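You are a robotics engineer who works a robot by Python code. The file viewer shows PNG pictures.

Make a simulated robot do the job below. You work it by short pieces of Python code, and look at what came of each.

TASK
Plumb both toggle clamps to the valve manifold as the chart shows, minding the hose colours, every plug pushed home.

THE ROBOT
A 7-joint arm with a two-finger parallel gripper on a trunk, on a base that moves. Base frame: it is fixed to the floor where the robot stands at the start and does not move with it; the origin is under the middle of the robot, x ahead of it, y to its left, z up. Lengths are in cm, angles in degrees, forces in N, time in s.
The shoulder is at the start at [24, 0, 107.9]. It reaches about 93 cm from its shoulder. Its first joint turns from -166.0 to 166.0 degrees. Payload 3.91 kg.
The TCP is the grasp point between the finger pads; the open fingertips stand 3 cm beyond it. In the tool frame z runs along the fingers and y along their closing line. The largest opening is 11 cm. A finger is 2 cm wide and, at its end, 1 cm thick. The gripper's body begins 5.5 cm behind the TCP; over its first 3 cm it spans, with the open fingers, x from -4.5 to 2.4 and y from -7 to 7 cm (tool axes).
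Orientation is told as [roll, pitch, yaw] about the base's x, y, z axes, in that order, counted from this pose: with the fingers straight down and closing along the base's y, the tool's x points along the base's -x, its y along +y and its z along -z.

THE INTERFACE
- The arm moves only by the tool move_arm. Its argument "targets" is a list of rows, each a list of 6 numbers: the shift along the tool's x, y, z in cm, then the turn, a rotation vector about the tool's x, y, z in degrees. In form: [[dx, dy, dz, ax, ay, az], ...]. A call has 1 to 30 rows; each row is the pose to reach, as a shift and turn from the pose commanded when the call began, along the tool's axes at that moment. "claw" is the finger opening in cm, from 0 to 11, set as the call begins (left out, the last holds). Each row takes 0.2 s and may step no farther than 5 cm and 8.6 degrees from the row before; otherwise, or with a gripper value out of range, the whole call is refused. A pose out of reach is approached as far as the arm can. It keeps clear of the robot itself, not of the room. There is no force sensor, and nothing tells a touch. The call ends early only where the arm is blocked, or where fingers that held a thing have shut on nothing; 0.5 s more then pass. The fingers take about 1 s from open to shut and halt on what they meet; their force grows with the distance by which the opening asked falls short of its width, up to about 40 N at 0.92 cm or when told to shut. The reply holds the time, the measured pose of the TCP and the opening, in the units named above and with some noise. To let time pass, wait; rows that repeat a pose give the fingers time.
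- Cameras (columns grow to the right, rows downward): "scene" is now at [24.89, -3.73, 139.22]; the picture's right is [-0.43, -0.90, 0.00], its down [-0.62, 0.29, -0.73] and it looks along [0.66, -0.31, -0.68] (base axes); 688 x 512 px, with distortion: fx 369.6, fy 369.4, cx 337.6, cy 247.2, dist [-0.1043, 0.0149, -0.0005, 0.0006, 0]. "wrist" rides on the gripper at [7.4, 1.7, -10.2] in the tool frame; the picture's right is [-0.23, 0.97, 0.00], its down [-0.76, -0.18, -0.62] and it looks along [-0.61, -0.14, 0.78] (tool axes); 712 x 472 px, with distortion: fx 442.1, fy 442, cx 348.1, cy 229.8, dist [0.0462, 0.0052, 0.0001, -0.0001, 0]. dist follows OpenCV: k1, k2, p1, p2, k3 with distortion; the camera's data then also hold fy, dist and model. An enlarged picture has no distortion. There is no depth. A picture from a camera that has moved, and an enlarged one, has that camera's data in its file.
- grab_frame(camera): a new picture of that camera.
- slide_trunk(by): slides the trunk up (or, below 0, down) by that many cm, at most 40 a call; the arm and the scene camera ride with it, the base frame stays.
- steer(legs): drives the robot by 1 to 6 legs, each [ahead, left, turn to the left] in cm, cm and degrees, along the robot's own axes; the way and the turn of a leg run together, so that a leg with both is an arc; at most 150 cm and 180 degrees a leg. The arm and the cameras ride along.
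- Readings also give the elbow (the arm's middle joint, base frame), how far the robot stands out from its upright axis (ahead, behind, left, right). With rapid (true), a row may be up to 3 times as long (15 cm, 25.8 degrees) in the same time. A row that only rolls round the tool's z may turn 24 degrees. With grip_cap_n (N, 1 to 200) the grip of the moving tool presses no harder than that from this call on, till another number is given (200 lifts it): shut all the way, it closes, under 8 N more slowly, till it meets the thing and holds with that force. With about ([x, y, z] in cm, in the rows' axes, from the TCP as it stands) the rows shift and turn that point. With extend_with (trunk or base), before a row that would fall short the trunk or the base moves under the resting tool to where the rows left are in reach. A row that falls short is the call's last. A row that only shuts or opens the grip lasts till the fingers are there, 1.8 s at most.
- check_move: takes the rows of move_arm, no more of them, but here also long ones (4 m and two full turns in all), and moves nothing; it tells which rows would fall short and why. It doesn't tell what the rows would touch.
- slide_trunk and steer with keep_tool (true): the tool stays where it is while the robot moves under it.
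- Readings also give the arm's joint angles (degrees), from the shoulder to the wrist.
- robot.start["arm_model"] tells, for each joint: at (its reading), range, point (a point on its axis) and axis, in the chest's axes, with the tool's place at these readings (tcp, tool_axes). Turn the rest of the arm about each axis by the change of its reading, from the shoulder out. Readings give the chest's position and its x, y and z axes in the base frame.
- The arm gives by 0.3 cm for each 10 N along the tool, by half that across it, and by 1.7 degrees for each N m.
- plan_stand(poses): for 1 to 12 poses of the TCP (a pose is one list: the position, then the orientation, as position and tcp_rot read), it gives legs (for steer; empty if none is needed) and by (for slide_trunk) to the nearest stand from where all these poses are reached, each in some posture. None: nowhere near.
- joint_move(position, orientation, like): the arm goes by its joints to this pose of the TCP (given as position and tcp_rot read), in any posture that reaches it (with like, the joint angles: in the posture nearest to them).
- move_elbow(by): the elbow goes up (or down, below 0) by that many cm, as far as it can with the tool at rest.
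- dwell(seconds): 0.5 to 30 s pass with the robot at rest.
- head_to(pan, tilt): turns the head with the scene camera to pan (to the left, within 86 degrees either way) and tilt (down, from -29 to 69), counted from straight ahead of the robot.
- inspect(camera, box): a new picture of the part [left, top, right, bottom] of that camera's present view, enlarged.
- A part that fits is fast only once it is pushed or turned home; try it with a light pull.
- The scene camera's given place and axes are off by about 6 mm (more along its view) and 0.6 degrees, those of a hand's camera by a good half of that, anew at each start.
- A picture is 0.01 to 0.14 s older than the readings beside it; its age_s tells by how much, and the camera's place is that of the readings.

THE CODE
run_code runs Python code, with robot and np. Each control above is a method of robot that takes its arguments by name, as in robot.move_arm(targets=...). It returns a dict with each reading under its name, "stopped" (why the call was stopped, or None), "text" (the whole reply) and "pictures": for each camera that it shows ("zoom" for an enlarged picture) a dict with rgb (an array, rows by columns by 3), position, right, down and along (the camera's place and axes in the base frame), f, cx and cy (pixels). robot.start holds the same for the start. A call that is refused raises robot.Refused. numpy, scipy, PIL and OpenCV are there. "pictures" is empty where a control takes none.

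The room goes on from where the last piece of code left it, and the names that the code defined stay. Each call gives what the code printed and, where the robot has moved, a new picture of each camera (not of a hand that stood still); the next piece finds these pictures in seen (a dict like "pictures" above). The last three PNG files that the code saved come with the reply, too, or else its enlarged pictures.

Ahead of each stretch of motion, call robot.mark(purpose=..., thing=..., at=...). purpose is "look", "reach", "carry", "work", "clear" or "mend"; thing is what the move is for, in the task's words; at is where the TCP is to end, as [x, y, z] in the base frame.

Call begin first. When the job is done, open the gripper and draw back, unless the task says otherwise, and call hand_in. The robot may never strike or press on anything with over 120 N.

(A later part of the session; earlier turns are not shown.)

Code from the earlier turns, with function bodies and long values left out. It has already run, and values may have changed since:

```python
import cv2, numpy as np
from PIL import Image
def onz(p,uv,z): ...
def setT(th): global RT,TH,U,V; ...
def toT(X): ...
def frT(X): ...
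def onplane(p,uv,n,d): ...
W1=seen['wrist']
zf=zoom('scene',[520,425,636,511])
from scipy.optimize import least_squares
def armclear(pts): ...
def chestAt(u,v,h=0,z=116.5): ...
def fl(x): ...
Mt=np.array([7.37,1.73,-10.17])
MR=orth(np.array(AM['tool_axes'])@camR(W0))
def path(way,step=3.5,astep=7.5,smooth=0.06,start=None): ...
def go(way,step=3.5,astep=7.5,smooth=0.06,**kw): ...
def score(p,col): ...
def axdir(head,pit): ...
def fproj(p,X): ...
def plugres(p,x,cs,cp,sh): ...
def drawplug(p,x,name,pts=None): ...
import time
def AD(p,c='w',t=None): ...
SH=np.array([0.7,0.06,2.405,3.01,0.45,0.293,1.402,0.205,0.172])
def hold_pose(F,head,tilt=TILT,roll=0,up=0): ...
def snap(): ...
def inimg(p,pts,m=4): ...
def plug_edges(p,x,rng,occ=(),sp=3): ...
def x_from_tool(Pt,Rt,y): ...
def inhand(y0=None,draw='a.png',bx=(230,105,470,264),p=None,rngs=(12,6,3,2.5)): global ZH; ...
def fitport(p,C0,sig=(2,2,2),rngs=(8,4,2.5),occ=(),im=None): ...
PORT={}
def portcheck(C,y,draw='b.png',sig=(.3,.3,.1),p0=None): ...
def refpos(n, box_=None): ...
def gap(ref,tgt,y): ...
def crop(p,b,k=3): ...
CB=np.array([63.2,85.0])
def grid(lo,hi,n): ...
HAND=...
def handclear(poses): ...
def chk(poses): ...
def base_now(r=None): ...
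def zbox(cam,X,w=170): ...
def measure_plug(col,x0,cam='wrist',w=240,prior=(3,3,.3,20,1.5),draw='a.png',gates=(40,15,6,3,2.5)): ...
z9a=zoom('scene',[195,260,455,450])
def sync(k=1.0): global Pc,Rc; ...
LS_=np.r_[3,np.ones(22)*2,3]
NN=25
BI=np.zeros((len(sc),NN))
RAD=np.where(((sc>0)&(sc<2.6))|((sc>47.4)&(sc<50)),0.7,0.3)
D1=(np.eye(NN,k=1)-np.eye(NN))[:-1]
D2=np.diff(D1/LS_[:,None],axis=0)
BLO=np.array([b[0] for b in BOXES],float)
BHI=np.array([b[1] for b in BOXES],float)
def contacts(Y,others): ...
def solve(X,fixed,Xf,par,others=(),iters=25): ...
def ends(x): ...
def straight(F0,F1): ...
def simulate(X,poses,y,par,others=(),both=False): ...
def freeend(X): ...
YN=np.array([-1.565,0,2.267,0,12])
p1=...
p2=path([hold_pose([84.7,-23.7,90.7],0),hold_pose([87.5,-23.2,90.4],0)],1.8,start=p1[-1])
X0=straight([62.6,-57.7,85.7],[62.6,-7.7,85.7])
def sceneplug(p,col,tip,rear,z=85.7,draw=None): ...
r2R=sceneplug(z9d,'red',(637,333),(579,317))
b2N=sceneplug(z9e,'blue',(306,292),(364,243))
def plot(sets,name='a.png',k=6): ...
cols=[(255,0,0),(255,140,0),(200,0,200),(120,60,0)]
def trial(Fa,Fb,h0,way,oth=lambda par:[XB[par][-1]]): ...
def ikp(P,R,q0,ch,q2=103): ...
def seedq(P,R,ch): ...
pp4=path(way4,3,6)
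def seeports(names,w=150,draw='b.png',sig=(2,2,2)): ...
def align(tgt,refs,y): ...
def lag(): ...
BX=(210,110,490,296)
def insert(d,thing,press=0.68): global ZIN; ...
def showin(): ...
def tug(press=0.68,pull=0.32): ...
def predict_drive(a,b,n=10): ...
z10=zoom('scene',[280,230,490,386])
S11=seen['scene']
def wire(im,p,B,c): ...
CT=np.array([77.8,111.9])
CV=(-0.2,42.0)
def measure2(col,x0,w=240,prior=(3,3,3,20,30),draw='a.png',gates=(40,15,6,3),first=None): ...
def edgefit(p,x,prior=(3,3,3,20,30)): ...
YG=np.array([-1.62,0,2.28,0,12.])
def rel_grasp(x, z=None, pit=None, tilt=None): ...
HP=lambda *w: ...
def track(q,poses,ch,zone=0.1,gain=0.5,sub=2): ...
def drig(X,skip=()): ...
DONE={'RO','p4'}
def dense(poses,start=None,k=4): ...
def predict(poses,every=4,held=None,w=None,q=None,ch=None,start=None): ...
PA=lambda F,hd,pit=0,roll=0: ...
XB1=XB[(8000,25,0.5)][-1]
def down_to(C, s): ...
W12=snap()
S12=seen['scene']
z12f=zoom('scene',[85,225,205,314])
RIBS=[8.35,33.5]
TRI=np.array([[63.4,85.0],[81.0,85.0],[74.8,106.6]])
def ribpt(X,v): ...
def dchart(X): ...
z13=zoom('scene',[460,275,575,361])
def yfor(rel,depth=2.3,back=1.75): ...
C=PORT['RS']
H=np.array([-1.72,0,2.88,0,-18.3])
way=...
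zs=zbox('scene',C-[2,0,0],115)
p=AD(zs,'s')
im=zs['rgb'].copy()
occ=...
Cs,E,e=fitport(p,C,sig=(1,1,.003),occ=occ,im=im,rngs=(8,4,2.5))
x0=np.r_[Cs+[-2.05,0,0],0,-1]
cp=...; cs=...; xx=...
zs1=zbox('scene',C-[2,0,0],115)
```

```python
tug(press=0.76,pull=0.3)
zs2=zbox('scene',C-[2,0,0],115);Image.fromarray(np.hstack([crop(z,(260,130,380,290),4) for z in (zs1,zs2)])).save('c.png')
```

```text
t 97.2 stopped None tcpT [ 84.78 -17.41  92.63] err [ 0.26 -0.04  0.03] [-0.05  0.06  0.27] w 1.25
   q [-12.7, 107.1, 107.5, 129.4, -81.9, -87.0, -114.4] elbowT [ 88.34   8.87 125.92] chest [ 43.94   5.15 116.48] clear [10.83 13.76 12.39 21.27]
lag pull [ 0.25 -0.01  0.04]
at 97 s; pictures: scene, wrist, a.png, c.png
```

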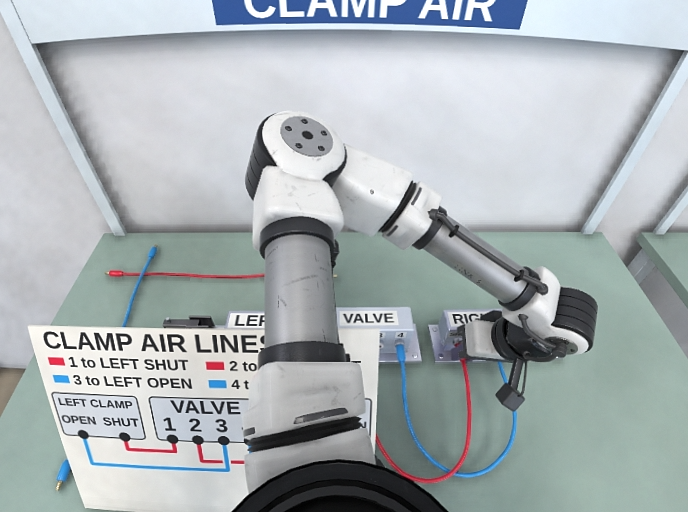

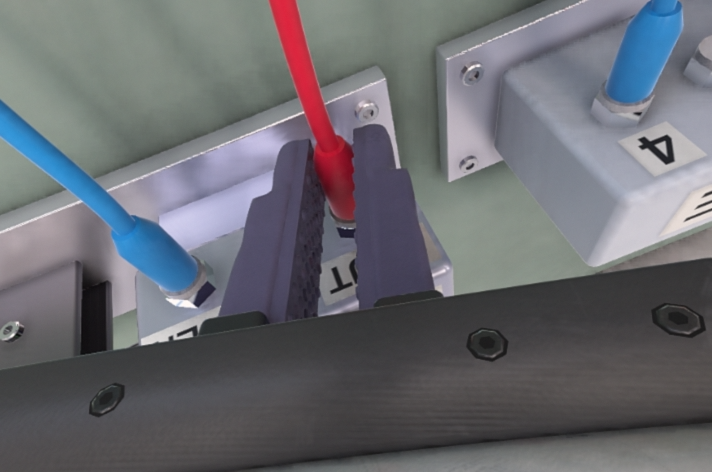

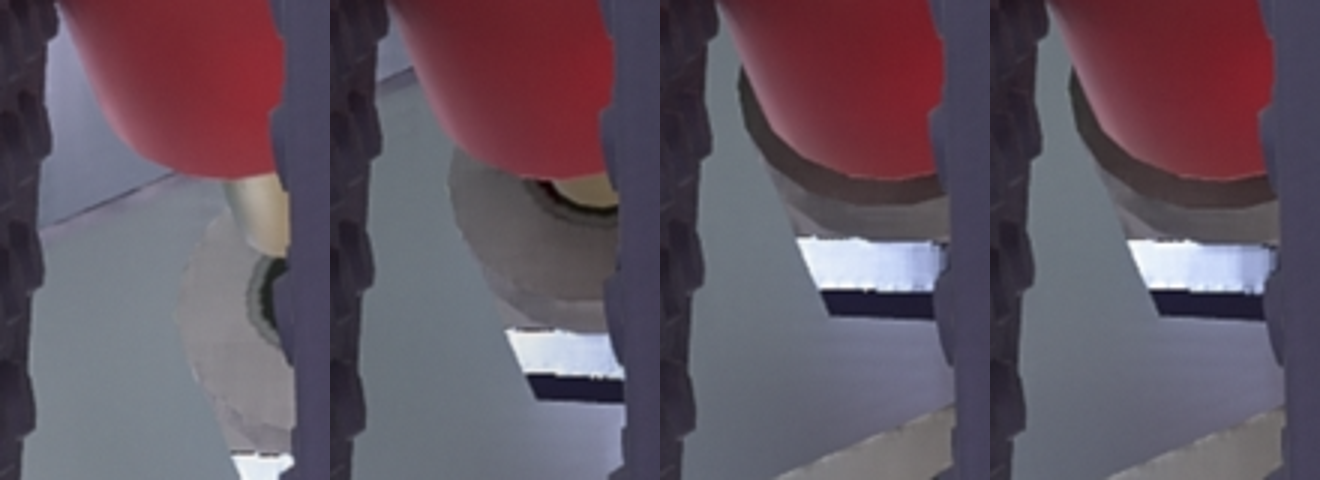

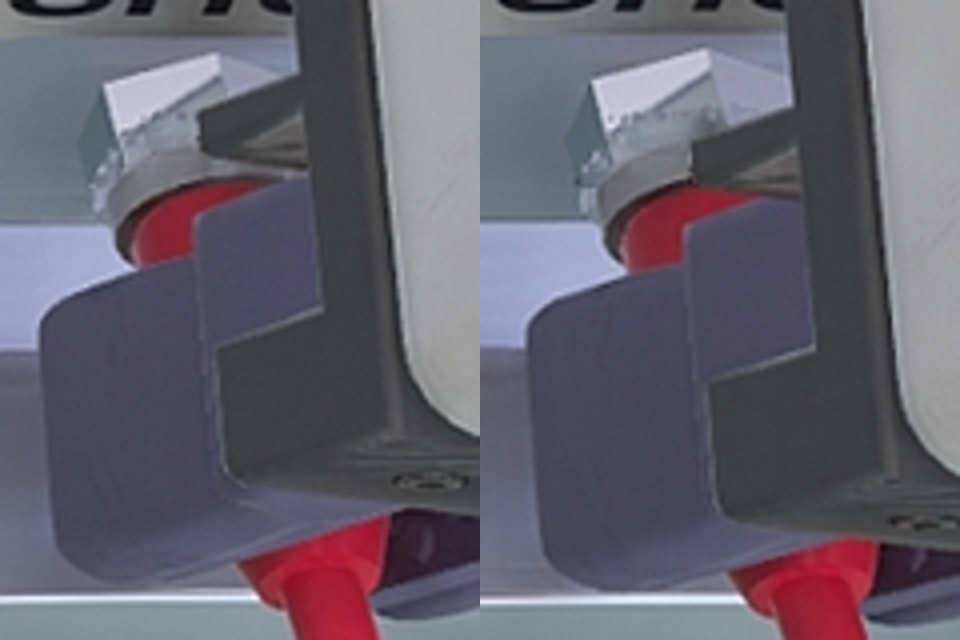

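```python
DONE.add('RS');S15=robot.grab_frame(camera='scene')['pictures']['scene']
p=AD(z13,'s')
for n,uv,z in [('front plate foot L',(293,402),85.8),('front plate foot R',(406,402),85.8),('rear foot L',(272,350),85.8)]: print(n,toT(onz(p,uv,z)))
u0=toT(onz(p,(293,402),85.8))[0];print('top',toT(onplane(p,(372,277),U,u0)),'rod',toT(onplane(p,(320,295),U,90.7)),'arm',toT(onplane(p,(622,268),U,90.0)),'screw',toT(onplane(p,(598,237),U,90.7)))
HANDOBS=None
def contacts(Y,others):
    Q=[np.clip(Y[:,None],BLO[None],BHI[None])]
    d=CT-CB;s=np.clip(((Y[:,[0,2]]-CB)@d)/(d@d),0,1);q=CB+s[:,None]*d
    Q.append(np.c_[q[:,0],np.clip(Y[:,1],*CV),q[:,1]][:,None]);ex=[np.zeros(len(BLO)),[0.2]]
    for v in RIBS:
        if np.abs(Y[:,1]-v).min()<1.2: Q.append(ribpt(Y,v)[:,None]);ex.append([0.3])
    for O in others:
        e=np.diff(O,axis=0);t=np.clip(((Y[:,None]-O[None,:-1])*e).sum(2)/(e*e).sum(1),0,1);q=O[None,:-1]+t[...,None]*e
        k=np.linalg.norm(Y[:,None]-q,axis=2).argmin(1);Q.append(q[np.arange(len(Y)),k][:,None]);ex.append([0.35])
    if HANDOBS is not None:
        P,R=HANDOBS;Yt=(Y@RT.T-P)@R
        for lo,hi,Rb,tb in (((-2.2,-5.4,-11),(2.2,5.4,-5.7),np.eye(3),0),((-1,-1,-2.3),(1,1,-.2),MR,Mt),((-3.5,-3.5,-25),(3.5,3.5,-11),np.eye(3),0),((-.8,-2,-6),(.8,2,0.5),np.eye(3),0)):
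            Q.append(toT((np.clip((Yt-tb)@Rb,lo,hi)@Rb.T+tb)@R.T+P)[:,None]);ex.append([0.25])
    Q=np.concatenate(Q,1);v=Y[:,None]-Q;dd=np.linalg.norm(v,axis=2);pen=RAD[:,None]+np.concatenate(ex)[None]-dd
    i,j=np.nonzero(pen>0);n=v[i,j]/np.maximum(dd[i,j],1e-9)[:,None];n[dd[i,j]<1e-9]=[0,0,1]
    return i,j,pen[i,j],n
def solve(X,fixed,Xf,par,others=(),iters=25):
    EI,mp,mu=par[:3];Mf=par[3] if len(par)>3 else 0;Xp=X.copy();X=X.copy();ks=max(EI,3000)*3;kc=500.
    w=np.r_[0,np.ones(NN-2)*2,0];w[[0,1,-2,-1]]=[mp/2,mp/2+1,mp/2+1,mp/2]
    KB=EI/2*D2.T@D2;free=np.ones((NN,3),bool);free[fixed]=False;fr=free.ravel();Yp=BI@Xp;K0=D2@Xp
    tm=(D1@Xp)/LS_[:,None];tm=tm[1:]+tm[:-1];tm/=np.linalg.norm(tm,axis=1)[:,None];TK=np.eye(3)[None]-tm[:,:,None]*tm[:,None]
    i0,j0,p0,n0=contacts(Yp,others);N0=kc*p0*mu;T0=np.eye(3)[None]-n0[:,:,None]*n0[:,None]
    def E(X,grad=False):
        e=D1@X;l=np.linalg.norm(e,axis=1);Y=BI@X;i,j,pen,n=contacts(Y,others);dt=np.einsum('kab,kb->ka',T0,Y[i0]-Yp[i0]);sl=np.sqrt((dt**2).sum(1)+0.02**2)
        dk=np.einsum('kab,kb->ka',TK,D2@X-K0);sk=np.sqrt((dk**2).sum(1)+0.0007**2)
        en=.5*ks*((l-LS_)**2).sum()+.5*(X*(KB@X)).sum()+w@X[:,2]+.5*kc*(pen**2).sum()+N0@sl+0.02*((X-Xp)**2).sum()+Mf*sk.sum()
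        if not grad: return en
        t=e/l[:,None];g=D1.T@(ks*(l-LS_)[:,None]*t)+KB@X-BI[i].T@(kc*pen[:,None]*n)+BI[i0].T@(dt*(N0/sl)[:,None])+0.04*(X-Xp)+D2.T@(dk*(Mf/sk)[:,None]);g[:,2]+=w
        tt_=t[:,:,None]*t[:,None];Ms=ks*(tt_+np.clip(1-LS_/l,0,0.002)[:,None,None]*(np.eye(3)-tt_))
        B=np.vstack([D1,BI[i],BI[i0],D2]);M=np.concatenate([Ms,kc*n[:,:,None]*n[:,None],T0*(N0/sl)[:,None,None],TK*(Mf/sk)[:,None,None]])
        Hs=(B.T@(B[:,None,:,None]*M[:,:,None,:]).reshape(len(B),-1)).reshape(NN*3,NN*3)+np.kron(KB+0.04*np.eye(NN),np.eye(3))
        return en,g.ravel(),Hs
    en,g,Hs=E(X,True);dx=np.zeros((NN,3));dx[fixed]=Xf-X[fixed];dx=dx.ravel()
    dx[fr]=np.linalg.solve(Hs[np.ix_(fr,fr)],-Hs[np.ix_(fr,~fr)]@dx[~fr]);X+=dx.reshape(NN,3)
    for it in range(iters):
        en,g,Hs=E(X,True);dx=np.zeros(NN*3);dx[fr]=-np.linalg.solve(Hs[np.ix_(fr,fr)],g[fr]);dx=dx.reshape(NN,3);m=np.abs(dx).max()
        a=min(1,0.25/m)
        while a>1e-3 and E(X+a*dx)>en:a/=2
        X+=a*dx
        if m<0.004:break
    return X
Hr=np.array([-1.64,0,2.29,0,12.2]);Hs_=H;H=Hr
wr=[PA([100,6,97],92),PA([93,1,100.5],72,-5,4)]+down_to(PORT['p2'],1)
pr1=path(wr[:3],2.6,5.5,0.06,start=PA([100.1,6.8,85.7],94.1));pr2=path(wr[3:],2,5.5,0.04,start=wr[2])+[PA(PORT['p2'],0)];H=Hs_
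def dmap(p,col):
    s,t=score(p,col);return cv2.distanceTransform((s<t).astype(np.uint8),cv2.DIST_L2,3)/p['f']*70
DM={'z9a':(AD(z9a,'s'),dmap(z9a,'blue')),'S12':(AD(S12,'s'),dmap(S12,'red')),'z10':(AD(z10,'s'),dmap(z10,'blue')),'S11':(AD(S11,'s'),dmap(S11,'blue')),'z13':(AD(z13,'s'),dmap(z13,'red')),'W12':(AD(W12),dmap(W12,'red')/4)}
def sherr(k,X):
    p,d=DM[k];uv=fproj(p,X@RT.T);uv=uv[inimg(p,uv)];return d[uv[:,1].astype(int),uv[:,0].astype(int)].mean() if len(uv) else 3
def evalpar(par,v=False):
    o=simulate(solve(X0,[0,1],X0[:2],par),p1+p2,YN,par);a=freeend(o[len(p1)-1]);b=freeend(o[-1])
    L=simulate(o[-1][::-1].copy(),pp4+[hold_pose(PORT['p4'],0)],YN,par,both=True)[-1]
    X=straight([100.1,6.8,85.7],[103.75,-43.05,85.7]);o2=simulate(solve(X,[0,1],X[:2],par),pr1+pr2,Hr,par,[XB1]);c=freeend(o2[-1])
    e=[np.linalg.norm(a[:2]-[57.65,3.93])/2,np.linalg.norm(b[:2]-[53.85,7.05])/2,sherr('z9a',o[-1]),3*sherr('z10',L),3*sherr('S11',L),sherr('S12',o2[len(pr1)-1]),sherr('W12',o2[len(pr1)-1][:6]),np.linalg.norm(c[:3]-[97,-33.1,86.1])/3,abs(c[4]+46)/15]
    if v: print(par,a,b,c,np.round(e,2),round(sum(e),2))
    return sum(e)
t0=time.time()
for par in [(8000,25,0.5,0),(4000,12,0.5,100),(4000,12,0.8,200),(2000,10,0.8,150),(6000,25,0.8,200),(3000,20,0.6,300)]: evalpar(par,True)
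print(time.time()-t0)
```

```text
front plate foot L [ 89.57 -28.64  85.8 ]
front plate foot R [ 89.52 -32.52  85.8 ]
rear foot L [ 91.57 -28.62  85.8 ]
top [ 89.57 -28.41  93.54] rod [ 90.7  -28.21  90.71] arm [ 90.   -36.68  93.24] screw [ 90.7  -35.92  93.94]
(8000, 25, 0.5, 0) [57.08  4.87 85.77 93.93  3.18] [ 52.54   6.96  85.76 115.46   2.84] [ 99.22 -35.27  86.69 -44.18 -29.77] [0.55 0.65 0.23 0.02 0.   1.46 0.29 1.05 1.08] 5.34
(4000, 12, 0.5, 100) [ 53.49   3.74  85.82 106.19   3.45] [ 49.06   3.4   85.24 124.44  -0.27] [104.52 -33.04  86.21 -45.34 -25.53] [2.08 3.01 1.71 0.2  0.78 3.05 0.6  2.51 1.36] 15.3
(4000, 12, 0.8, 200) [ 55.32   3.75  85.87 100.57   4.16] [ 50.46   3.39  85.47 118.23   1.76] [103.36 -36.22  88.8  -51.26 -15.63] [1.17 2.5  1.9  0.42 1.16 2.71 0.63 2.53 2.02] 15.04
(2000, 10, 0.8, 150) [58.87  0.91 85.75 92.18  1.8 ] [ 55.77   1.58  85.74 102.97   1.62] [103.55 -37.77  85.58 -63.73 -15.74] [1.63 2.9  2.92 0.23 0.57 3.76 2.62 2.69 2.02] 19.34
(6000, 25, 0.8, 200) [58.01  3.14 85.84 89.46  4.07] [ 54.46   4.67  85.78 103.61   3.29] [102.36 -35.99  86.86 -51.75 -24.79] [0.43 1.23 1.27 0.23 0.61 2.27 0.53 2.04 1.41] 10.01
(3000, 20, 0.6, 300) [ 54.2    4.46  86.15 105.3    5.6 ] [ 50.63   4.2   85.52 119.02   2.09] [104.32 -35.81  85.72 -51.77 -23.65] [1.75 2.15 1.4  0.61 1.38 2.76 0.69 2.61 1.49] 14.83
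8.056610107421875
at 97 s; pictures: none, as the robot has not moved
```

```python
BOXES=[((52.6,-66,80),(124,66,85)),((88.6,-8.45,84),(93.3,6.55,93.8)),((86.9,-10.9,84),(95.1,9.05,85.8))]
for lo,hi in [((88.6,-25.1,84),(92.8,-14.9,92.8)),((86.7,-38.5,84),(94.8,-13.4,85.8)),((89.5,-32.5,84),(92,-28.5,93.5)),((90,-36.8,84),(91.4,-30,93.2)),((90.3,-29,90),(91.1,-25,90.9)),((89.3,-37.3,84),(92.1,-34.5,89))]:
    BOXES+=[(lo,hi),((lo[0],-1.9-hi[1],lo[2]),(hi[0],-1.9-lo[1],hi[2]))]
BLO=np.array([b[0] for b in BOXES],float);BHI=np.array([b[1] for b in BOXES],float)
t0=time.time()
for par in [(10000,40,0.4,0),(10000,60,0.3,0),(10000,100,0.2,0),(15000,80,0.35,0),(8000,40,0.4,0),(10000,40,0.6,0),(10000,25,0.8,0),(20000,120,0.35,0),(20000,60,0.6,0),(6000,30,0.45,0),(10000,60,0.4,100),(8000,20,1.0,0)]: evalpar(par,True)
print(time.time()-t0)
```

```text
(10000, 40, 0.4, 0) [56.29  5.07 85.72 96.47  2.05] [ 52.03   6.96  85.73 118.26   2.15] [ 99.34 -34.55  86.28 -41.16 -26.47] [0.89 0.91 0.47 0.01 0.   0.56 0.08 0.92 1.3 ] 5.15
(10000, 60, 0.3, 0) [56.3   5.05 85.71 96.3   1.99] [ 52.1    6.97  85.71 117.83   2.03] [ 99.44 -35.06  85.77 -43.31 -27.39] [0.88 0.87 0.45 0.01 0.   0.53 0.08 1.05 1.24] 5.11
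(10000, 100, 0.2, 0) [56.28  5.01 85.69 96.18  2.1 ] [ 52.15   6.98  85.67 117.48   1.64] [ 98.82 -35.81  85.7  -47.47 -27.25] [0.87 0.85 0.43 0.01 0.   0.38 0.06 1.1  1.25] 4.96
(15000, 80, 0.35, 0) [56.27  5.12 85.64 95.46 -0.3 ] [ 52.16   7.11  85.63 117.19  -0.32] [ 98.63 -35.76  85.78 -48.97 -28.81] [0.91 0.85 0.55 0.06 0.   0.59 0.08 1.05 1.15] 5.22
(8000, 40, 0.4, 0) [57.51  4.71 85.75 91.93  2.95] [ 53.18   7.08  85.74 112.68   2.61] [ 99.07 -36.03  85.83 -48.58 -30.33] [0.4  0.34 0.11 0.02 0.   0.52 0.09 1.2  1.04] 3.71
(10000, 40, 0.6, 0) [58.82  3.7  85.75 84.81  3.15] [ 54.44   6.86  85.75 106.19   2.76] [ 98.81 -36.38  85.85 -50.26 -30.73] [0.6  0.31 0.11 0.01 0.   0.52 0.08 1.25 1.02] 3.91
(10000, 25, 0.8, 0) [58.85  3.51 85.77 84.41  3.34] [ 54.1    6.74  85.77 107.26   2.95] [ 98.89 -36.08  87.75 -49.55 -23.94] [0.64 0.2  0.12 0.01 0.   0.62 0.08 1.3  1.47] 4.44
(20000, 120, 0.35, 0) [56.64  5.1  85.59 93.59 -1.77] [ 52.69   7.32  85.61 114.7   -0.81] [ 98.85 -34.6   85.76 -43.34 -28.06] [0.77 0.6  0.49 0.14 0.   0.58 0.07 0.8  1.2 ] 4.65
(20000, 60, 0.6, 0) [56.72  5.13 85.61 93.18 -1.9 ] [ 52.72   7.39  85.64 114.74  -0.93] [ 98.94 -35.4   86.59 -45.83 -24.12] [0.76 0.59 0.53 0.14 0.   0.64 0.08 1.02 1.46] 5.2
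(6000, 30, 0.45, 0) [58.42  3.87 85.76 87.36  2.74] [ 53.76   6.54  85.75 107.82   2.44] [102.55 -32.09  85.9  -41.02 -33.57] [0.39 0.26 0.18 0.01 0.07 2.28 0.39 1.88 0.83] 6.28
(10000, 60, 0.4, 100) [56.52  4.61 85.77 94.79  4.03] [ 53.08   6.62  85.74 111.36   3.  ] [ 98.87 -35.66  85.74 -47.46 -26.83] [0.66 0.44 0.1  0.06 0.09 0.64 0.1  1.06 1.28] 4.43
(8000, 20, 1.0, 0) [61.37 -2.19 85.78 67.73  3.27] [ 53.02   2.81  85.77 101.55   2.87] [ 98.98 -36.82  86.22 -50.83 -28.79] [3.58 2.16 2.55 0.02 0.   1.76 0.44 1.4  1.15] 13.07
18.60208773612976
at 97 s; pictures: none, as the robot has not moved
```

```python
PARS=[(9000,45,0.45,0),(10000,25,0.75,0),(10000,70,0.3,50),(7000,35,0.45,0)]
def simulate(X,poses,y,par,others=(),both=False,hand=False,start=None):
    global HANDOBS
    out=[];cur=X[:2].copy();prev=start
    for P,R in poses:
        nx=ends(x_from_tool(P,R,y));n=int(np.ceil(max(np.abs(nx-cur).max()/0.4,np.linalg.norm((nx[0]-nx[1])-(cur[0]-cur[1]))/0.05,1)))
        dp=dense([(P,R)],prev,n) if (hand and prev is not None) else None
        for k in range(1,n+1):
            f=cur+(nx-cur)*k/n;HANDOBS=dp[k-1] if dp else None
            X=solve(X,[0,1,NN-2,NN-1] if both else [0,1],np.vstack([f,X[-2:]]) if both else f,par,others,iters=12)
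        cur=nx;prev=(P,R);out.append(X)
    HANDOBS=None;return out
def loads(X,others=()):
    i,j,pen,n=contacts(BI@X,others);nb=len(BLO);k=(j>=nb)&(j<nb+1+sum(np.abs((BI@X)[:,1]-v).min()<1.2 for v in RIBS))
    return -(500*pen[k,None]*n[k]).sum(0)
# red 1 loop as it now stands
par=PARS[0];H=Hr
X=straight([100.1,6.8,85.7],[103.75,-43.05,85.7]);X=simulate(solve(X,[0,1],X[:2],par),pr1+pr2,Hr,par,[XB1])[-1];fe=freeend(X)
XR1=simulate(X[::-1].copy(),path([PA([97,-33,95],-42,-30),PA([93,-29,101],-33,-24),PA([85,-23,98],-15,-10),PA([84,-17.5,92],0),PA(PORT['RS'],0)],start=PA(fe[:3],fe[3],fe[4])),Hr,par,[XB1],both=True)[-1]
b2F=sceneplug(z12f,'blue',(419,118),(386,184));r2L=sceneplug(z12f,'red',(121,273),(231,275));print(b2F,r2L)
def first(Fa,Fb,way,oth,show=True,name='a.png'):
    st=PA(Fa[:3],Fa[3]);ps=path(way,2.6,5.5,0.03,start=st);res={}
    for par in PARS:
        X=straight(Fa[:3],Fb[:3]);X=X[0]+(X-X[0])*50/np.linalg.norm(X[-1]-X[0]);res[par]=simulate(solve(X,[0,1],X[:2],par),ps,H,par,oth(par),hand=True,start=st);print(par,freeend(res[par][-1]),'max load',max(np.linalg.norm(loads(X)) for X in res[par]).round(0))
    if show: plot([(O,(0,160,160),1) for O in oth(PARS[0])]+[(res[par][-1],c,2) for par,c in zip(PARS,cols)]+[(X,(255,180,180),1) for X in res[PARS[0]][::4]],name)
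    return res
base_oth=lambda par:[XB1,XR1]
C=PORT['p3']
wF=[PA([116,47,100],-8,20),PA([113,32,106],-40,20),PA([106,10,104],-70,5),PA([95,-1,101],-65,-5)]+down_to(C,-1)+[PA(C,0)]
resF=first(b2F,b2N,wF,base_oth)
wF2=[PA([112,47,115],-5,45),PA([108,35,124],-35,45),PA([106,12,112],-70,20),PA([96,-2,101],-70,-3)]+down_to(C,-1)+[PA(C,0)]
resF2=first(b2F,b2N,wF2,base_oth,name='b.png')
```

```text
[116.23  47.7   85.7   -0.39  -0.06] [108.42  55.54  85.7   87.99   0.  ]
(9000, 45, 0.45, 0) [ 82.06  39.95  85.56  79.78 -15.66] max load 269.0
(10000, 25, 0.75, 0) [ 81.98  38.47  85.72  76.03 -23.76] max load 241.0
(10000, 70, 0.3, 50) [82.76 39.48 85.52 74.81 -9.27] max load 267.0
(7000, 35, 0.45, 0) [ 85.08  39.84  85.55  74.42 -13.57] max load 122.0
(9000, 45, 0.45, 0) [ 82.04  40.    85.56  80.11 -15.54] max load 274.0
(10000, 25, 0.75, 0) [ 82.04  38.5   85.71  75.67 -23.11] max load 247.0
(10000, 70, 0.3, 50) [82.61 39.56 85.52 76.19 -9.75] max load 263.0
(7000, 35, 0.45, 0) [ 81.52  40.49  85.55  85.07 -13.73] max load 124.0
at 97 s; pictures: a.png, b.png
```

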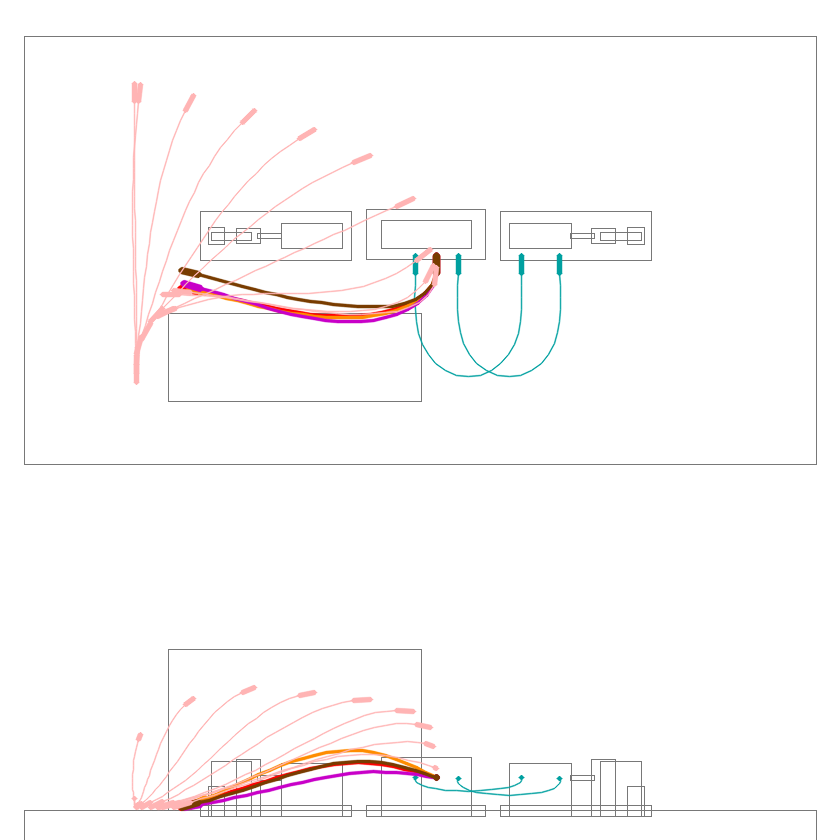

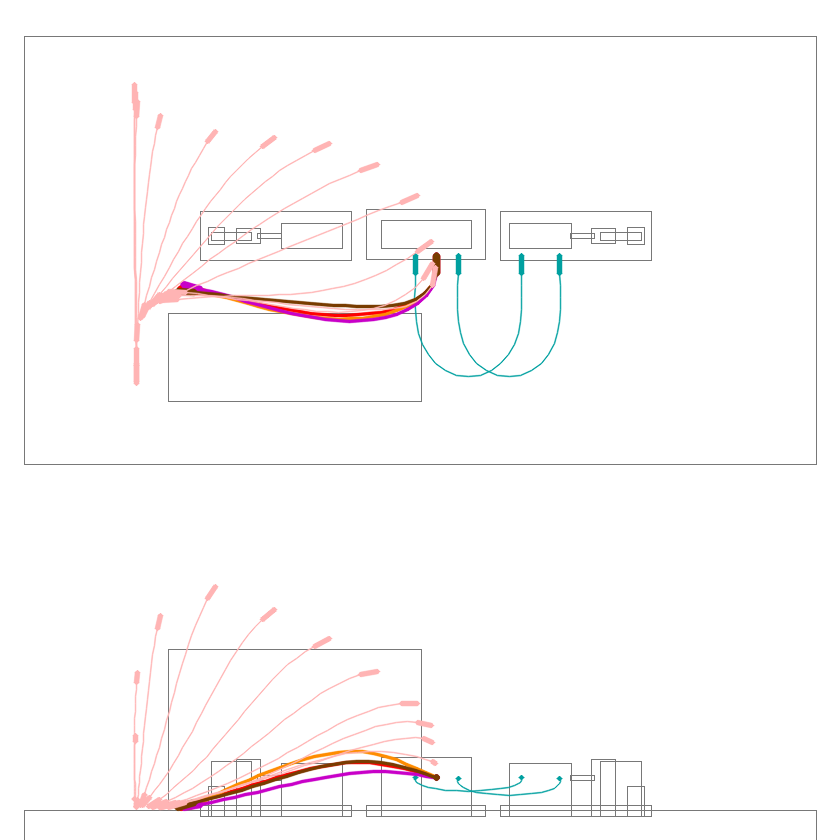

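```python
wF3=[PA([117,46,96],-12,12),PA([118,28,99],-48,12),PA([116,6,100],-70,8),PA([104,-3,101],-75,0),PA([94,-2,101],-62,-6)]+down_to(C,-1)+[PA(C,0)]
resF3=first(b2F,b2N,wF3,base_oth)
def second(res,tgt,mk,oth,name='b.png'):
    out={}
    for par in PARS:
        X=res[par][-1];fe=freeend(X);st=PA(fe[:3],fe[3],fe[4]);ps=path(mk(fe)+[PA(PORT[tgt],0)],2.6,5.5,0.03,start=st)
        o=simulate(X[::-1].copy(),ps,H,par,oth(par),both=True,hand=True,start=st);Xe=o[-1]
        for k in range(30): Xe=solve(Xe,[0,1,NN-2,NN-1],Xe[[0,1,NN-2,NN-1]],par,oth(par),12)
        out[par]=o+[Xe];print(par,'apex',o[-1][12],'free',Xe[12],'max load',max(np.linalg.norm(loads(X)) for X in o).round(0),'end',loads(Xe))
    plot([(O,(0,160,160),1) for O in oth(PARS[0])]+[(out[par][-1],c,2) for par,c in zip(PARS,cols)]+[(X,(255,180,180),1) for X in out[PARS[0]][::3]],name);return out
outB=second(resF3,'LO',lambda fe:[PA(fe[:3]+[0,-1,13],fe[3]*0.9,fe[4]*.5),PA([90,26,101],50,-8,4)]+down_to(PORT['LO'],1),base_oth)
```

```text
(9000, 45, 0.45, 0) [ 98.69  34.62  85.82  51.59 -29.98] max load 0.0
(10000, 25, 0.75, 0) [ 98.79  35.07  86.31  51.43 -28.3 ] max load 0.0
(10000, 70, 0.3, 50) [ 98.54  34.8   85.78  52.76 -28.93] max load 0.0
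(7000, 35, 0.45, 0) [ 98.52  34.96  85.82  53.13 -29.62] max load 0.0
(9000, 45, 0.45, 0) apex [69.2  11.53 91.77] free [69.27 11.55 91.58] max load 522.0 end [  -0.   -207.83   -0.  ]
(10000, 25, 0.75, 0) apex [70.63 12.11 95.01] free [70.32 12.05 94.83] max load 601.0 end [  -0.   -231.34   -0.  ]
(10000, 70, 0.3, 50) apex [68.64  9.93 90.75] free [68.78  9.92 90.56] max load 280.0 end [ -0.   -68.44  -0.  ]
(7000, 35, 0.45, 0) apex [70.16 13.   89.98] free [69.91 12.95 89.91] max load 357.0 end [  -0. -257.   -0.]
at 97 s; pictures: a.png, b.png
```

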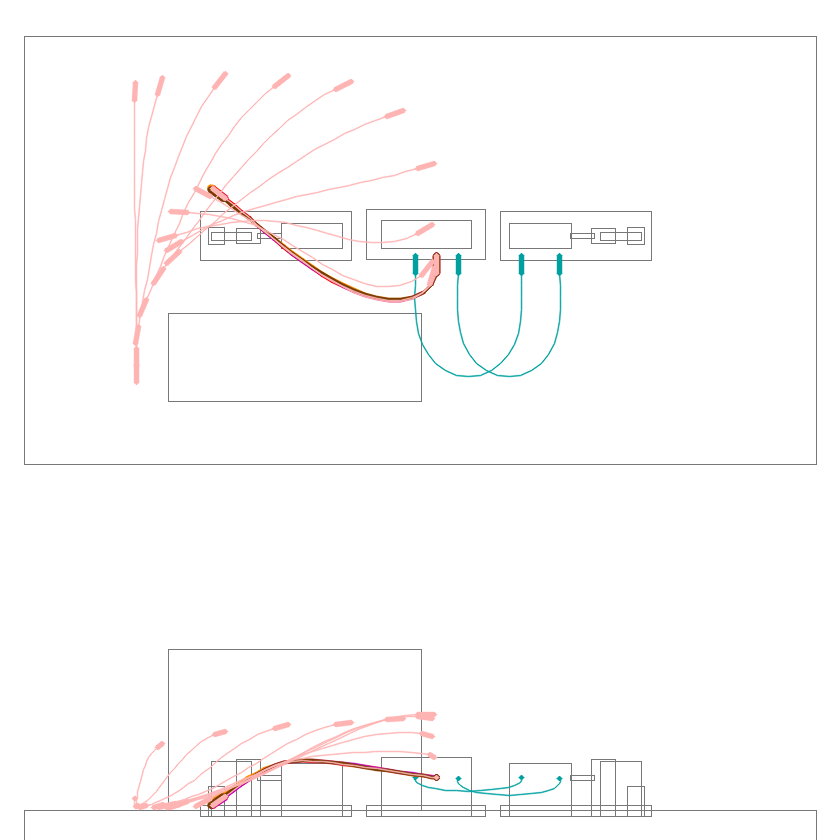

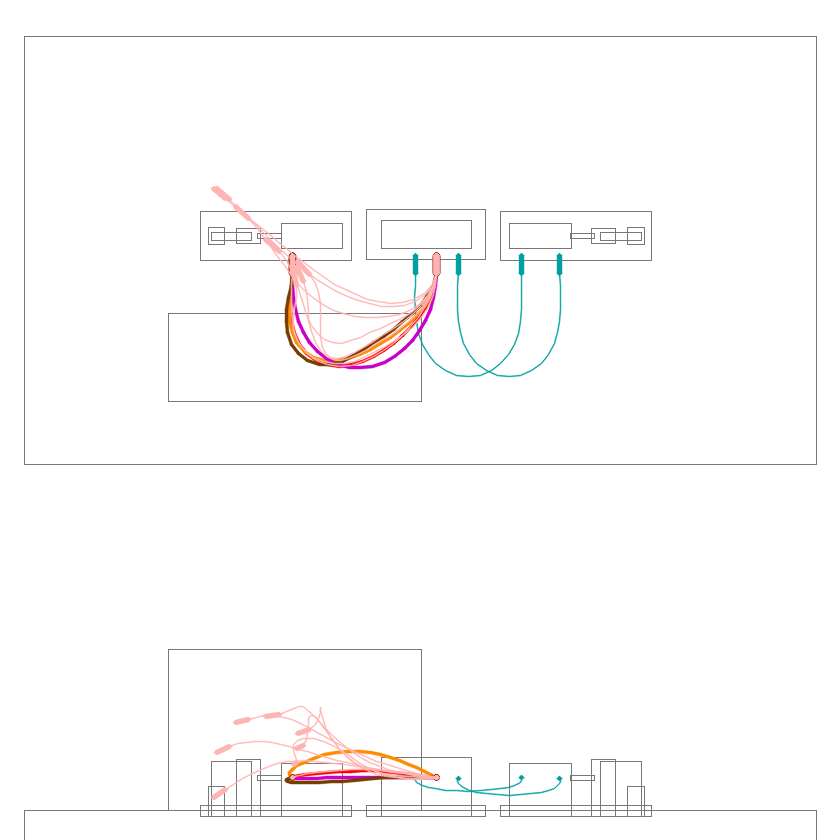

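```python
import inspect as _i
def contacts(Y,others):
    Q=[np.clip(Y[:,None],BLO[None],BHI[None])]
    Ys=Y+[1.4,0,0];d=CT-CB;s=np.clip(((Ys[:,[0,2]]-CB)@d)/(d@d),0,0.98);q=CB+s[:,None]*d
    Q.append(np.c_[q[:,0]-1.4,np.clip(Y[:,1],CV[0]+1.4,CV[1]-1.4),q[:,1]][:,None]);ex=[np.zeros(len(BLO)),[1.4]]
    for v in RIBS: Q.append((ribpt(Y+[1.1,0,0],v)-[1.1,0,0])[:,None]);ex.append([1.25])
    for O in others:
        e=np.diff(O,axis=0);t=np.clip(((Y[:,None]-O[None,:-1])*e).sum(2)/(e*e).sum(1),0,1);q=O[None,:-1]+t[...,None]*e
        k=np.linalg.norm(Y[:,None]-q,axis=2).argmin(1);Q.append(q[np.arange(len(Y)),k][:,None]);ex.append([0.35])
    if HANDOBS is not None:
        P,R=HANDOBS;Yt=(Y@RT.T-P)@R
        for lo,hi,Rb,tb in (((-1.4,-4.6,-11),(1.4,4.6,-6.5),np.eye(3),0),((-.3,-.3,-1.6),(.3,.3,-.9),MR,Mt),((-3,-3,-25),(3,3,-11),np.eye(3),0),((-.1,-1.2,-6),(.1,1.2,-.3),np.eye(3),0)):
            Q.append(toT((np.clip((Yt-tb)@Rb,lo,hi)@Rb.T+tb)@R.T+P)[:,None]);ex.append([1.0])
    Q=np.concatenate(Q,1);v=Y[:,None]-Q;dd=np.linalg.norm(v,axis=2);pen=RAD[:,None]+np.concatenate(ex)[None]-dd
    i,j=np.nonzero(pen>0);n=v[i,j]/np.maximum(dd[i,j],1e-9)[:,None];n[dd[i,j]<1e-9]=[0,0,1]
    return i,j,pen[i,j],n
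def loads(X,others=()):
    i,j,pen,n=contacts(BI@X,others);nb=len(BLO);k=(j>=nb)&(j<nb+3)
    return -(500*pen[k,None]*n[k]).sum(0)
def plot(sets,name='a.png',k=9,hand=None):
    im=np.full((68*k+42*k,130*k,3),255,np.uint8);A=np.array
    top=lambda X:np.c_[(62-A(X)[:,1])*k,(124-A(X)[:,0])*k].round().astype(np.int32)
    side=lambda X:np.c_[(62-A(X)[:,1])*k,(68+124-A(X)[:,2])*k].round().astype(np.int32)
    end=lambda X:np.c_[(A(X)[:,0]+26)*k,(68+124-A(X)[:,2])*k].round().astype(np.int32)
    for f in (top,side,end):
        for lo,hi in BOXES:
            a=f([lo,hi]);cv2.rectangle(im,tuple(map(int,a[0])),tuple(map(int,a[1])),(120,120,120),1)
        cv2.polylines(im,[f([(CB[0],CV[0],85),(CB[0],CV[1],85),(CT[0],CV[1],CT[1]),(CT[0],CV[0],CT[1])])]+[f(np.c_[TRI[:,0],[v]*3,TRI[:,1]]) for v in RIBS],True,(0,0,0),1)
        if hand is not None:
            for v in HAND.values(): cv2.polylines(im,[cv2.convexHull(f(toT(v@hand[1].T+hand[0])))],True,(0,170,0),1)
        for X,c,w in sets:
            cv2.polylines(im,[f(X)],False,c,w,cv2.LINE_AA);cv2.polylines(im,[f(X[:2]),f(X[-2:])],False,c,w+3,cv2.LINE_AA)
    Image.fromarray(im).save(name)
outB=second(resF3,'LO',lambda fe:[PA(fe[:3]+[0,-1,13],fe[3]*0.9,fe[4]*.5),PA([90,26,101],50,-8,4)]+down_to(PORT['LO'],1),base_oth,name='a.png')
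C=PORT['p1']
wR=[PA([107.5,6,97],-88),PA([96,4,100.5],-70,-5,-4)]+down_to(C,-1)+[PA(C,0)]
resR=first(r2R,r2L,wR,base_oth,name='b.png')
outR=second(resR,'LS',lambda fe:[PA(fe[:3]+[0,-1,13],fe[3]*0.9,fe[4]*.5),PA([92,22,101],50,-8,4)]+down_to(PORT['LS'],1),base_oth,name='c.png')
```

```text
(9000, 45, 0.45, 0) apex [ 76.32   8.12 102.29] free [ 76.38   8.51 102.12] max load 202.0 end [-171.3    17.95  -49.17]
(10000, 25, 0.75, 0) apex [ 76.24   7.65 102.37] free [ 76.35   8.09 102.13] max load 731.0 end [-183.7     1.34  -52.73]
(10000, 70, 0.3, 50) apex [ 76.33   8.13 102.22] free [ 76.36   8.48 102.13] max load 231.0 end [-189.18   19.57  -54.3 ]
(7000, 35, 0.45, 0) apex [ 76.36   7.99 102.26] free [ 76.42   8.45 102.09] max load 169.0 end [-136.57   16.17  -39.2 ]
(9000, 45, 0.45, 0) [ 99.4   40.13  86.03  47.23 -37.26] max load 46.0
(10000, 25, 0.75, 0) [ 99.95  40.51  89.77  45.   -19.37] max load 100.0
(10000, 70, 0.3, 50) [102.7   38.84  85.77  50.39 -29.32] max load 0.0
(7000, 35, 0.45, 0) [103.54  40.07  85.58  52.86 -16.94] max load 0.0
(9000, 45, 0.45, 0) apex [68.86 17.87 85.78] free [68.77 17.78 85.81] max load 583.0 end [-397.86 -450.64 -114.2 ]
(10000, 25, 0.75, 0) apex [70.34 17.61 97.66] free [67.87 17.32 92.06] max load 801.0 end [-397.11 -417.66 -113.98]
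(10000, 70, 0.3, 50) apex [69.38 18.4  86.52] free [69.08 18.09 86.46] max load 562.0 end [-409.96 -417.74 -117.67]
(7000, 35, 0.45, 0) apex [69.15 18.26 85.89] free [68.86 17.9  85.9 ] max load 445.0 end [-314.   -346.87  -90.13]
at 97 s; pictures: a.png, b.png, c.png
```

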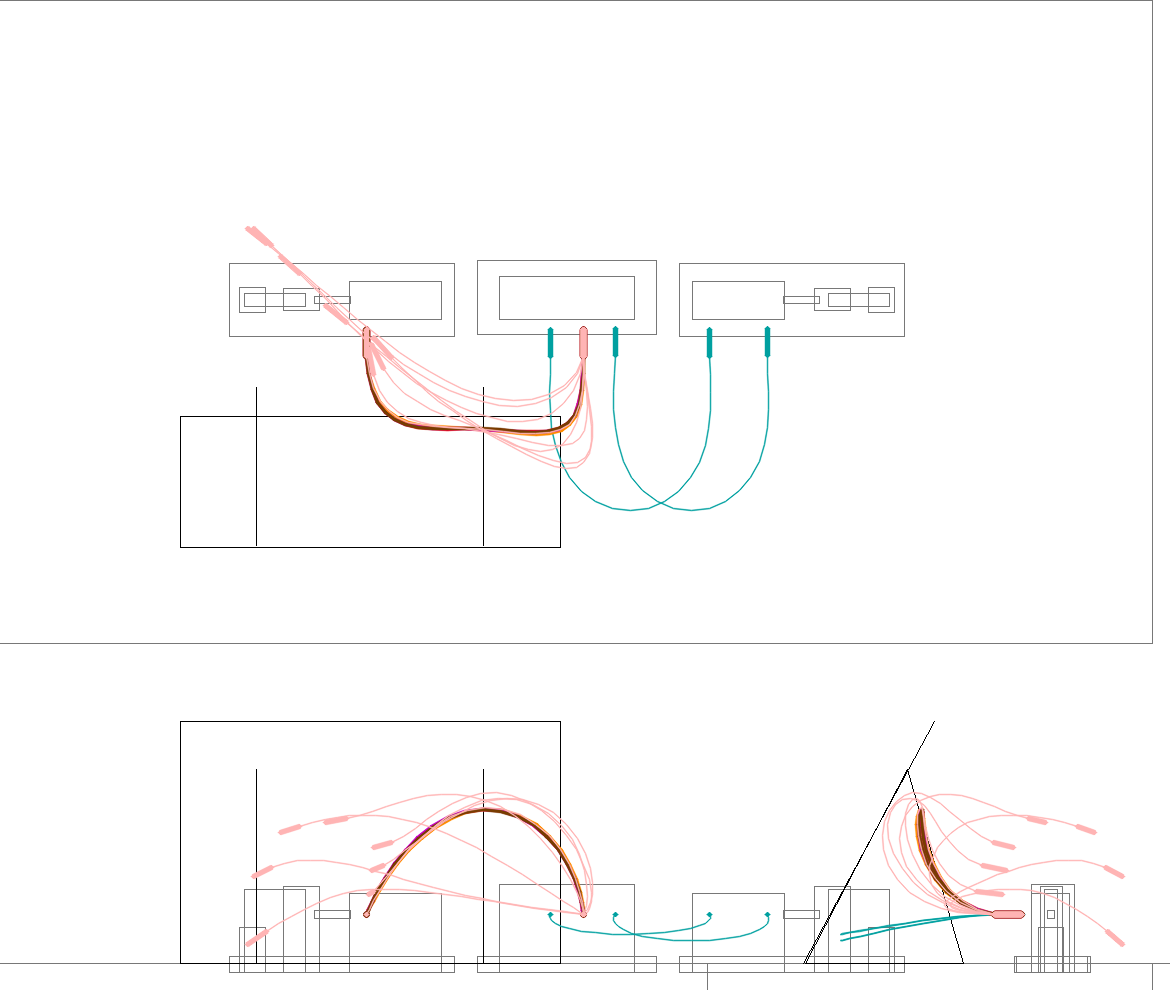

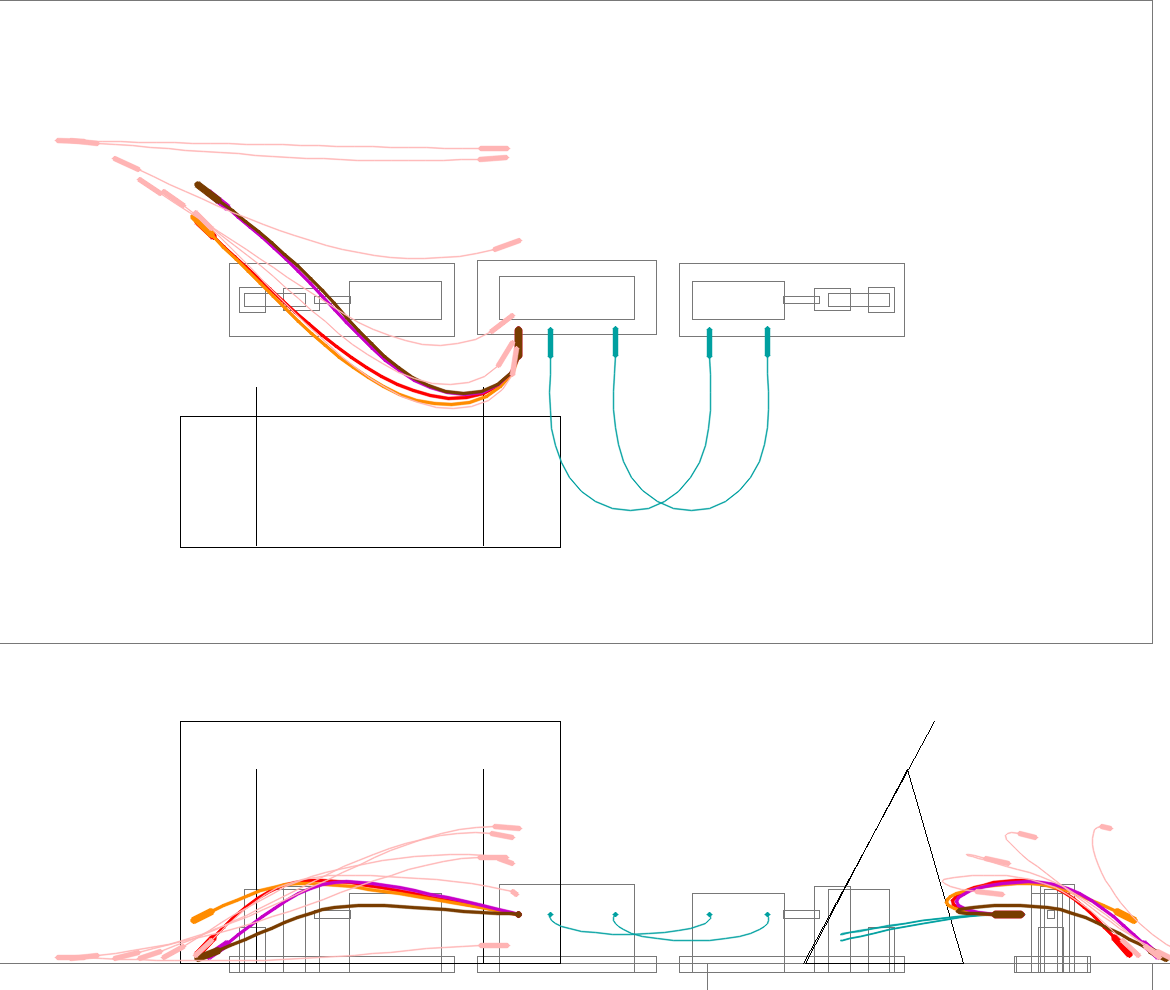

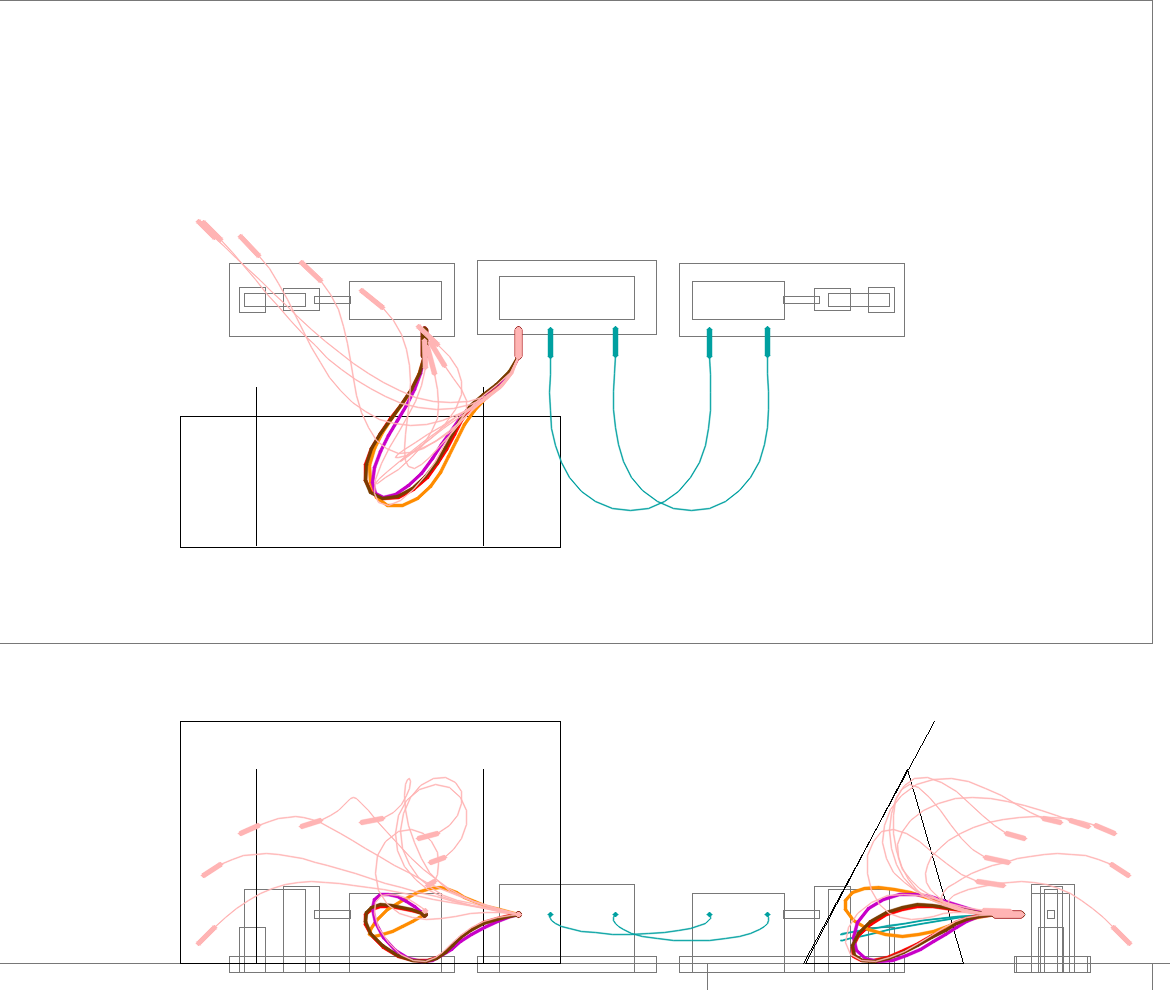

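```python
print('table far edge',toT(onz(AD(S11,'s'),(250,232.5),85)),toT(onz(AD(z12f,'s'),(500,56),85)),'post',toT(onz(AD(S11,'s'),(117,235),85)))
print('wall foot',toT(onz(AD(W1),(252,190),0)),toT(onz(AD(W1),(305,181),0)),toT(onz(AD(zf,'s'),(640,71),0)),toT(onz(AD(zf,'s'),(686,86),0)))
st=(32,30,0);ch=chestAt(*st)
H=YG.copy();C=PORT['p3']
Pg,Rg=PA(b2F[:3],b2F[3]);q,e,pts=ikp(Pg,Rg,seedq(Pg,Rg,ch),ch);print(q,e,pts[3],pts[5],armclear(pts))
wF3=[PA([116,46,96],-14,12),PA([117,28,99],-48,12),PA([114,7,100],-70,8),PA([104,-2,101],-75,0),PA([94,-2,101],-62,-6)]+down_to(C,-1)
pl=path(wF3,3,5.5,0.03,start=(Pg,Rg));predict(pl,4,held=H,w=1.25,q=q,ch=ch,start=(Pg,Rg))
for F,hd in (((98.6,34.8,85.9),52),((100,40,85.9),48)):
  for pit in (-15,-30,-46):
    P,R=PA(F,hd,pit);q,e,pts=ikp(P,R,seedq(P,R,ch),ch);print(F,pit,q.round(0),round(e,2),pts[3],pts[5],armclear(pts))
```

```text
table far edge [122.3   25.47  85.  ] [122.38  45.72  85.  ] post [121.81  59.77  85.  ]
wall foot [ 123.89 -109.78    0.  ] [124.51 -90.08   0.  ] [ 123.91 -122.58    0.  ] [ 124.01 -125.82    0.  ]
[ -39.76   99.37  123.53   58.36 -119.39  -79.59   -9.33] 0.0006594020097831838 [ 85.42  50.66 120.44] [119.38  47.68 108.32] [ 7.8  14.36 22.34 41.81]
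3 [114.6  44.9  97.6] [ -49.  110.  114.   76. -116.  -74.   -4.] elbow [ 81.  54. 127.] [13.1 19.5 23.  37.2]
7 [115.5  34.4 100.4] [ -42.  108.  106.   80. -111.  -79.    5.] elbow [ 84.  51. 127.] [12.  18.3 22.9 37.7]
11 [115.2  22.7 101.6] [ -31.  108.  104.   79. -110.  -82.   11.] elbow [ 87.  45. 127.] [11.2 17.9 24.7 37.6]
15 [113.5  10.9 102.3] [ -17.  107.  104.   74. -110.  -86.   13.] elbow [ 90.  37. 126.] [10.5 19.1 26.1 36.2]
19 [106.3   1.7 103.2] [  -6.  108.  103.   77. -110.  -92.    6.] elbow [ 91.  30. 127.] [10.9 19.9 25.1 29.5]
23 [ 95.   -1.2 103.4] [  -3.  109.  100.   90. -116.  -97.  -20.] elbow [ 90.  29. 128.] [11.2 20.2 22.9 20.2]
27 [ 86.9  -1.2 100.8] [  -6.  106.  100.   99. -126.  -90.  -43.] elbow [ 91.  30. 126.] [10.2 19.2 18.6 14.5]
31 [85.1 -1.9 97.4] [  -8.  107.  104.  104. -126.  -78.  -65.] elbow [ 91.  31. 126.] [10.2 19.2 15.9 12.8]
35 [84.5 -2.7 93.5] [  -7.  109.  109.  110. -117.  -66.  -90.] elbow [ 91.  31. 127.] [10.8 18.5 11.9 11.2]
36 [84.5 -2.8 93. ] [  -7.  108.  109.  111. -115.  -65.  -94.] elbow [ 91.  31. 127.] [10.7 18.2 11.3 10.8]
rows 37 min arm [ 8.76 15.2  11.31 10.78] chart {'fing': 8.3, 'body': 7.8, 'cam': 2.0, 'wrist': 6.1} rig {'fing': 1.0, 'body': 4.12, 'plug': 0.45}
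(98.6, 34.8, 85.9) -15 [ -60.  103.  116.  103. -128.  -66.  -77.] 0.0 [ 76.61  58.99 123.04] [104.08  41.82 106.93] [13.81 17.28 16.91 25.16]
(98.6, 34.8, 85.9) -30 [ -56.  102.  122.   92. -147.  -72.  -61.] 0.0 [ 78.45  57.76 122.31] [107.24  45.87 103.91] [12.57 17.71 18.53 27.48]
(98.6, 34.8, 85.9) -46 [ -52.   96.  126.   80. -159.  -85.  -53.] 0.0 [ 80.19  56.81 118.5 ] [109.96  49.35  99.34] [10.06 16.34 19.52 29.31]
(100, 40, 85.9) -15 [ -61.  103.  117.   96. -129.  -71.  -66.] 0.0 [ 76.13  59.35 122.96] [105.96  46.62 106.93] [14.06 18.63 18.75 28.24]
(100, 40, 85.9) -30 [ -56.  101.  123.   83. -146.  -81.  -54.] 0.0 [ 78.61  57.8  121.44] [109.39  50.44 103.91] [12.15 18.11 19.97 30.97]
(100, 40, 85.9) -46 [ -51.   94.  126.   68. -156.  -96.  -47.] 0.0 [ 80.95  56.18 117.15] [112.35  53.72  99.35] [ 9.04 15.44 20.94 33.1 ]
at 97 s; pictures: none, as the robot has not moved
```

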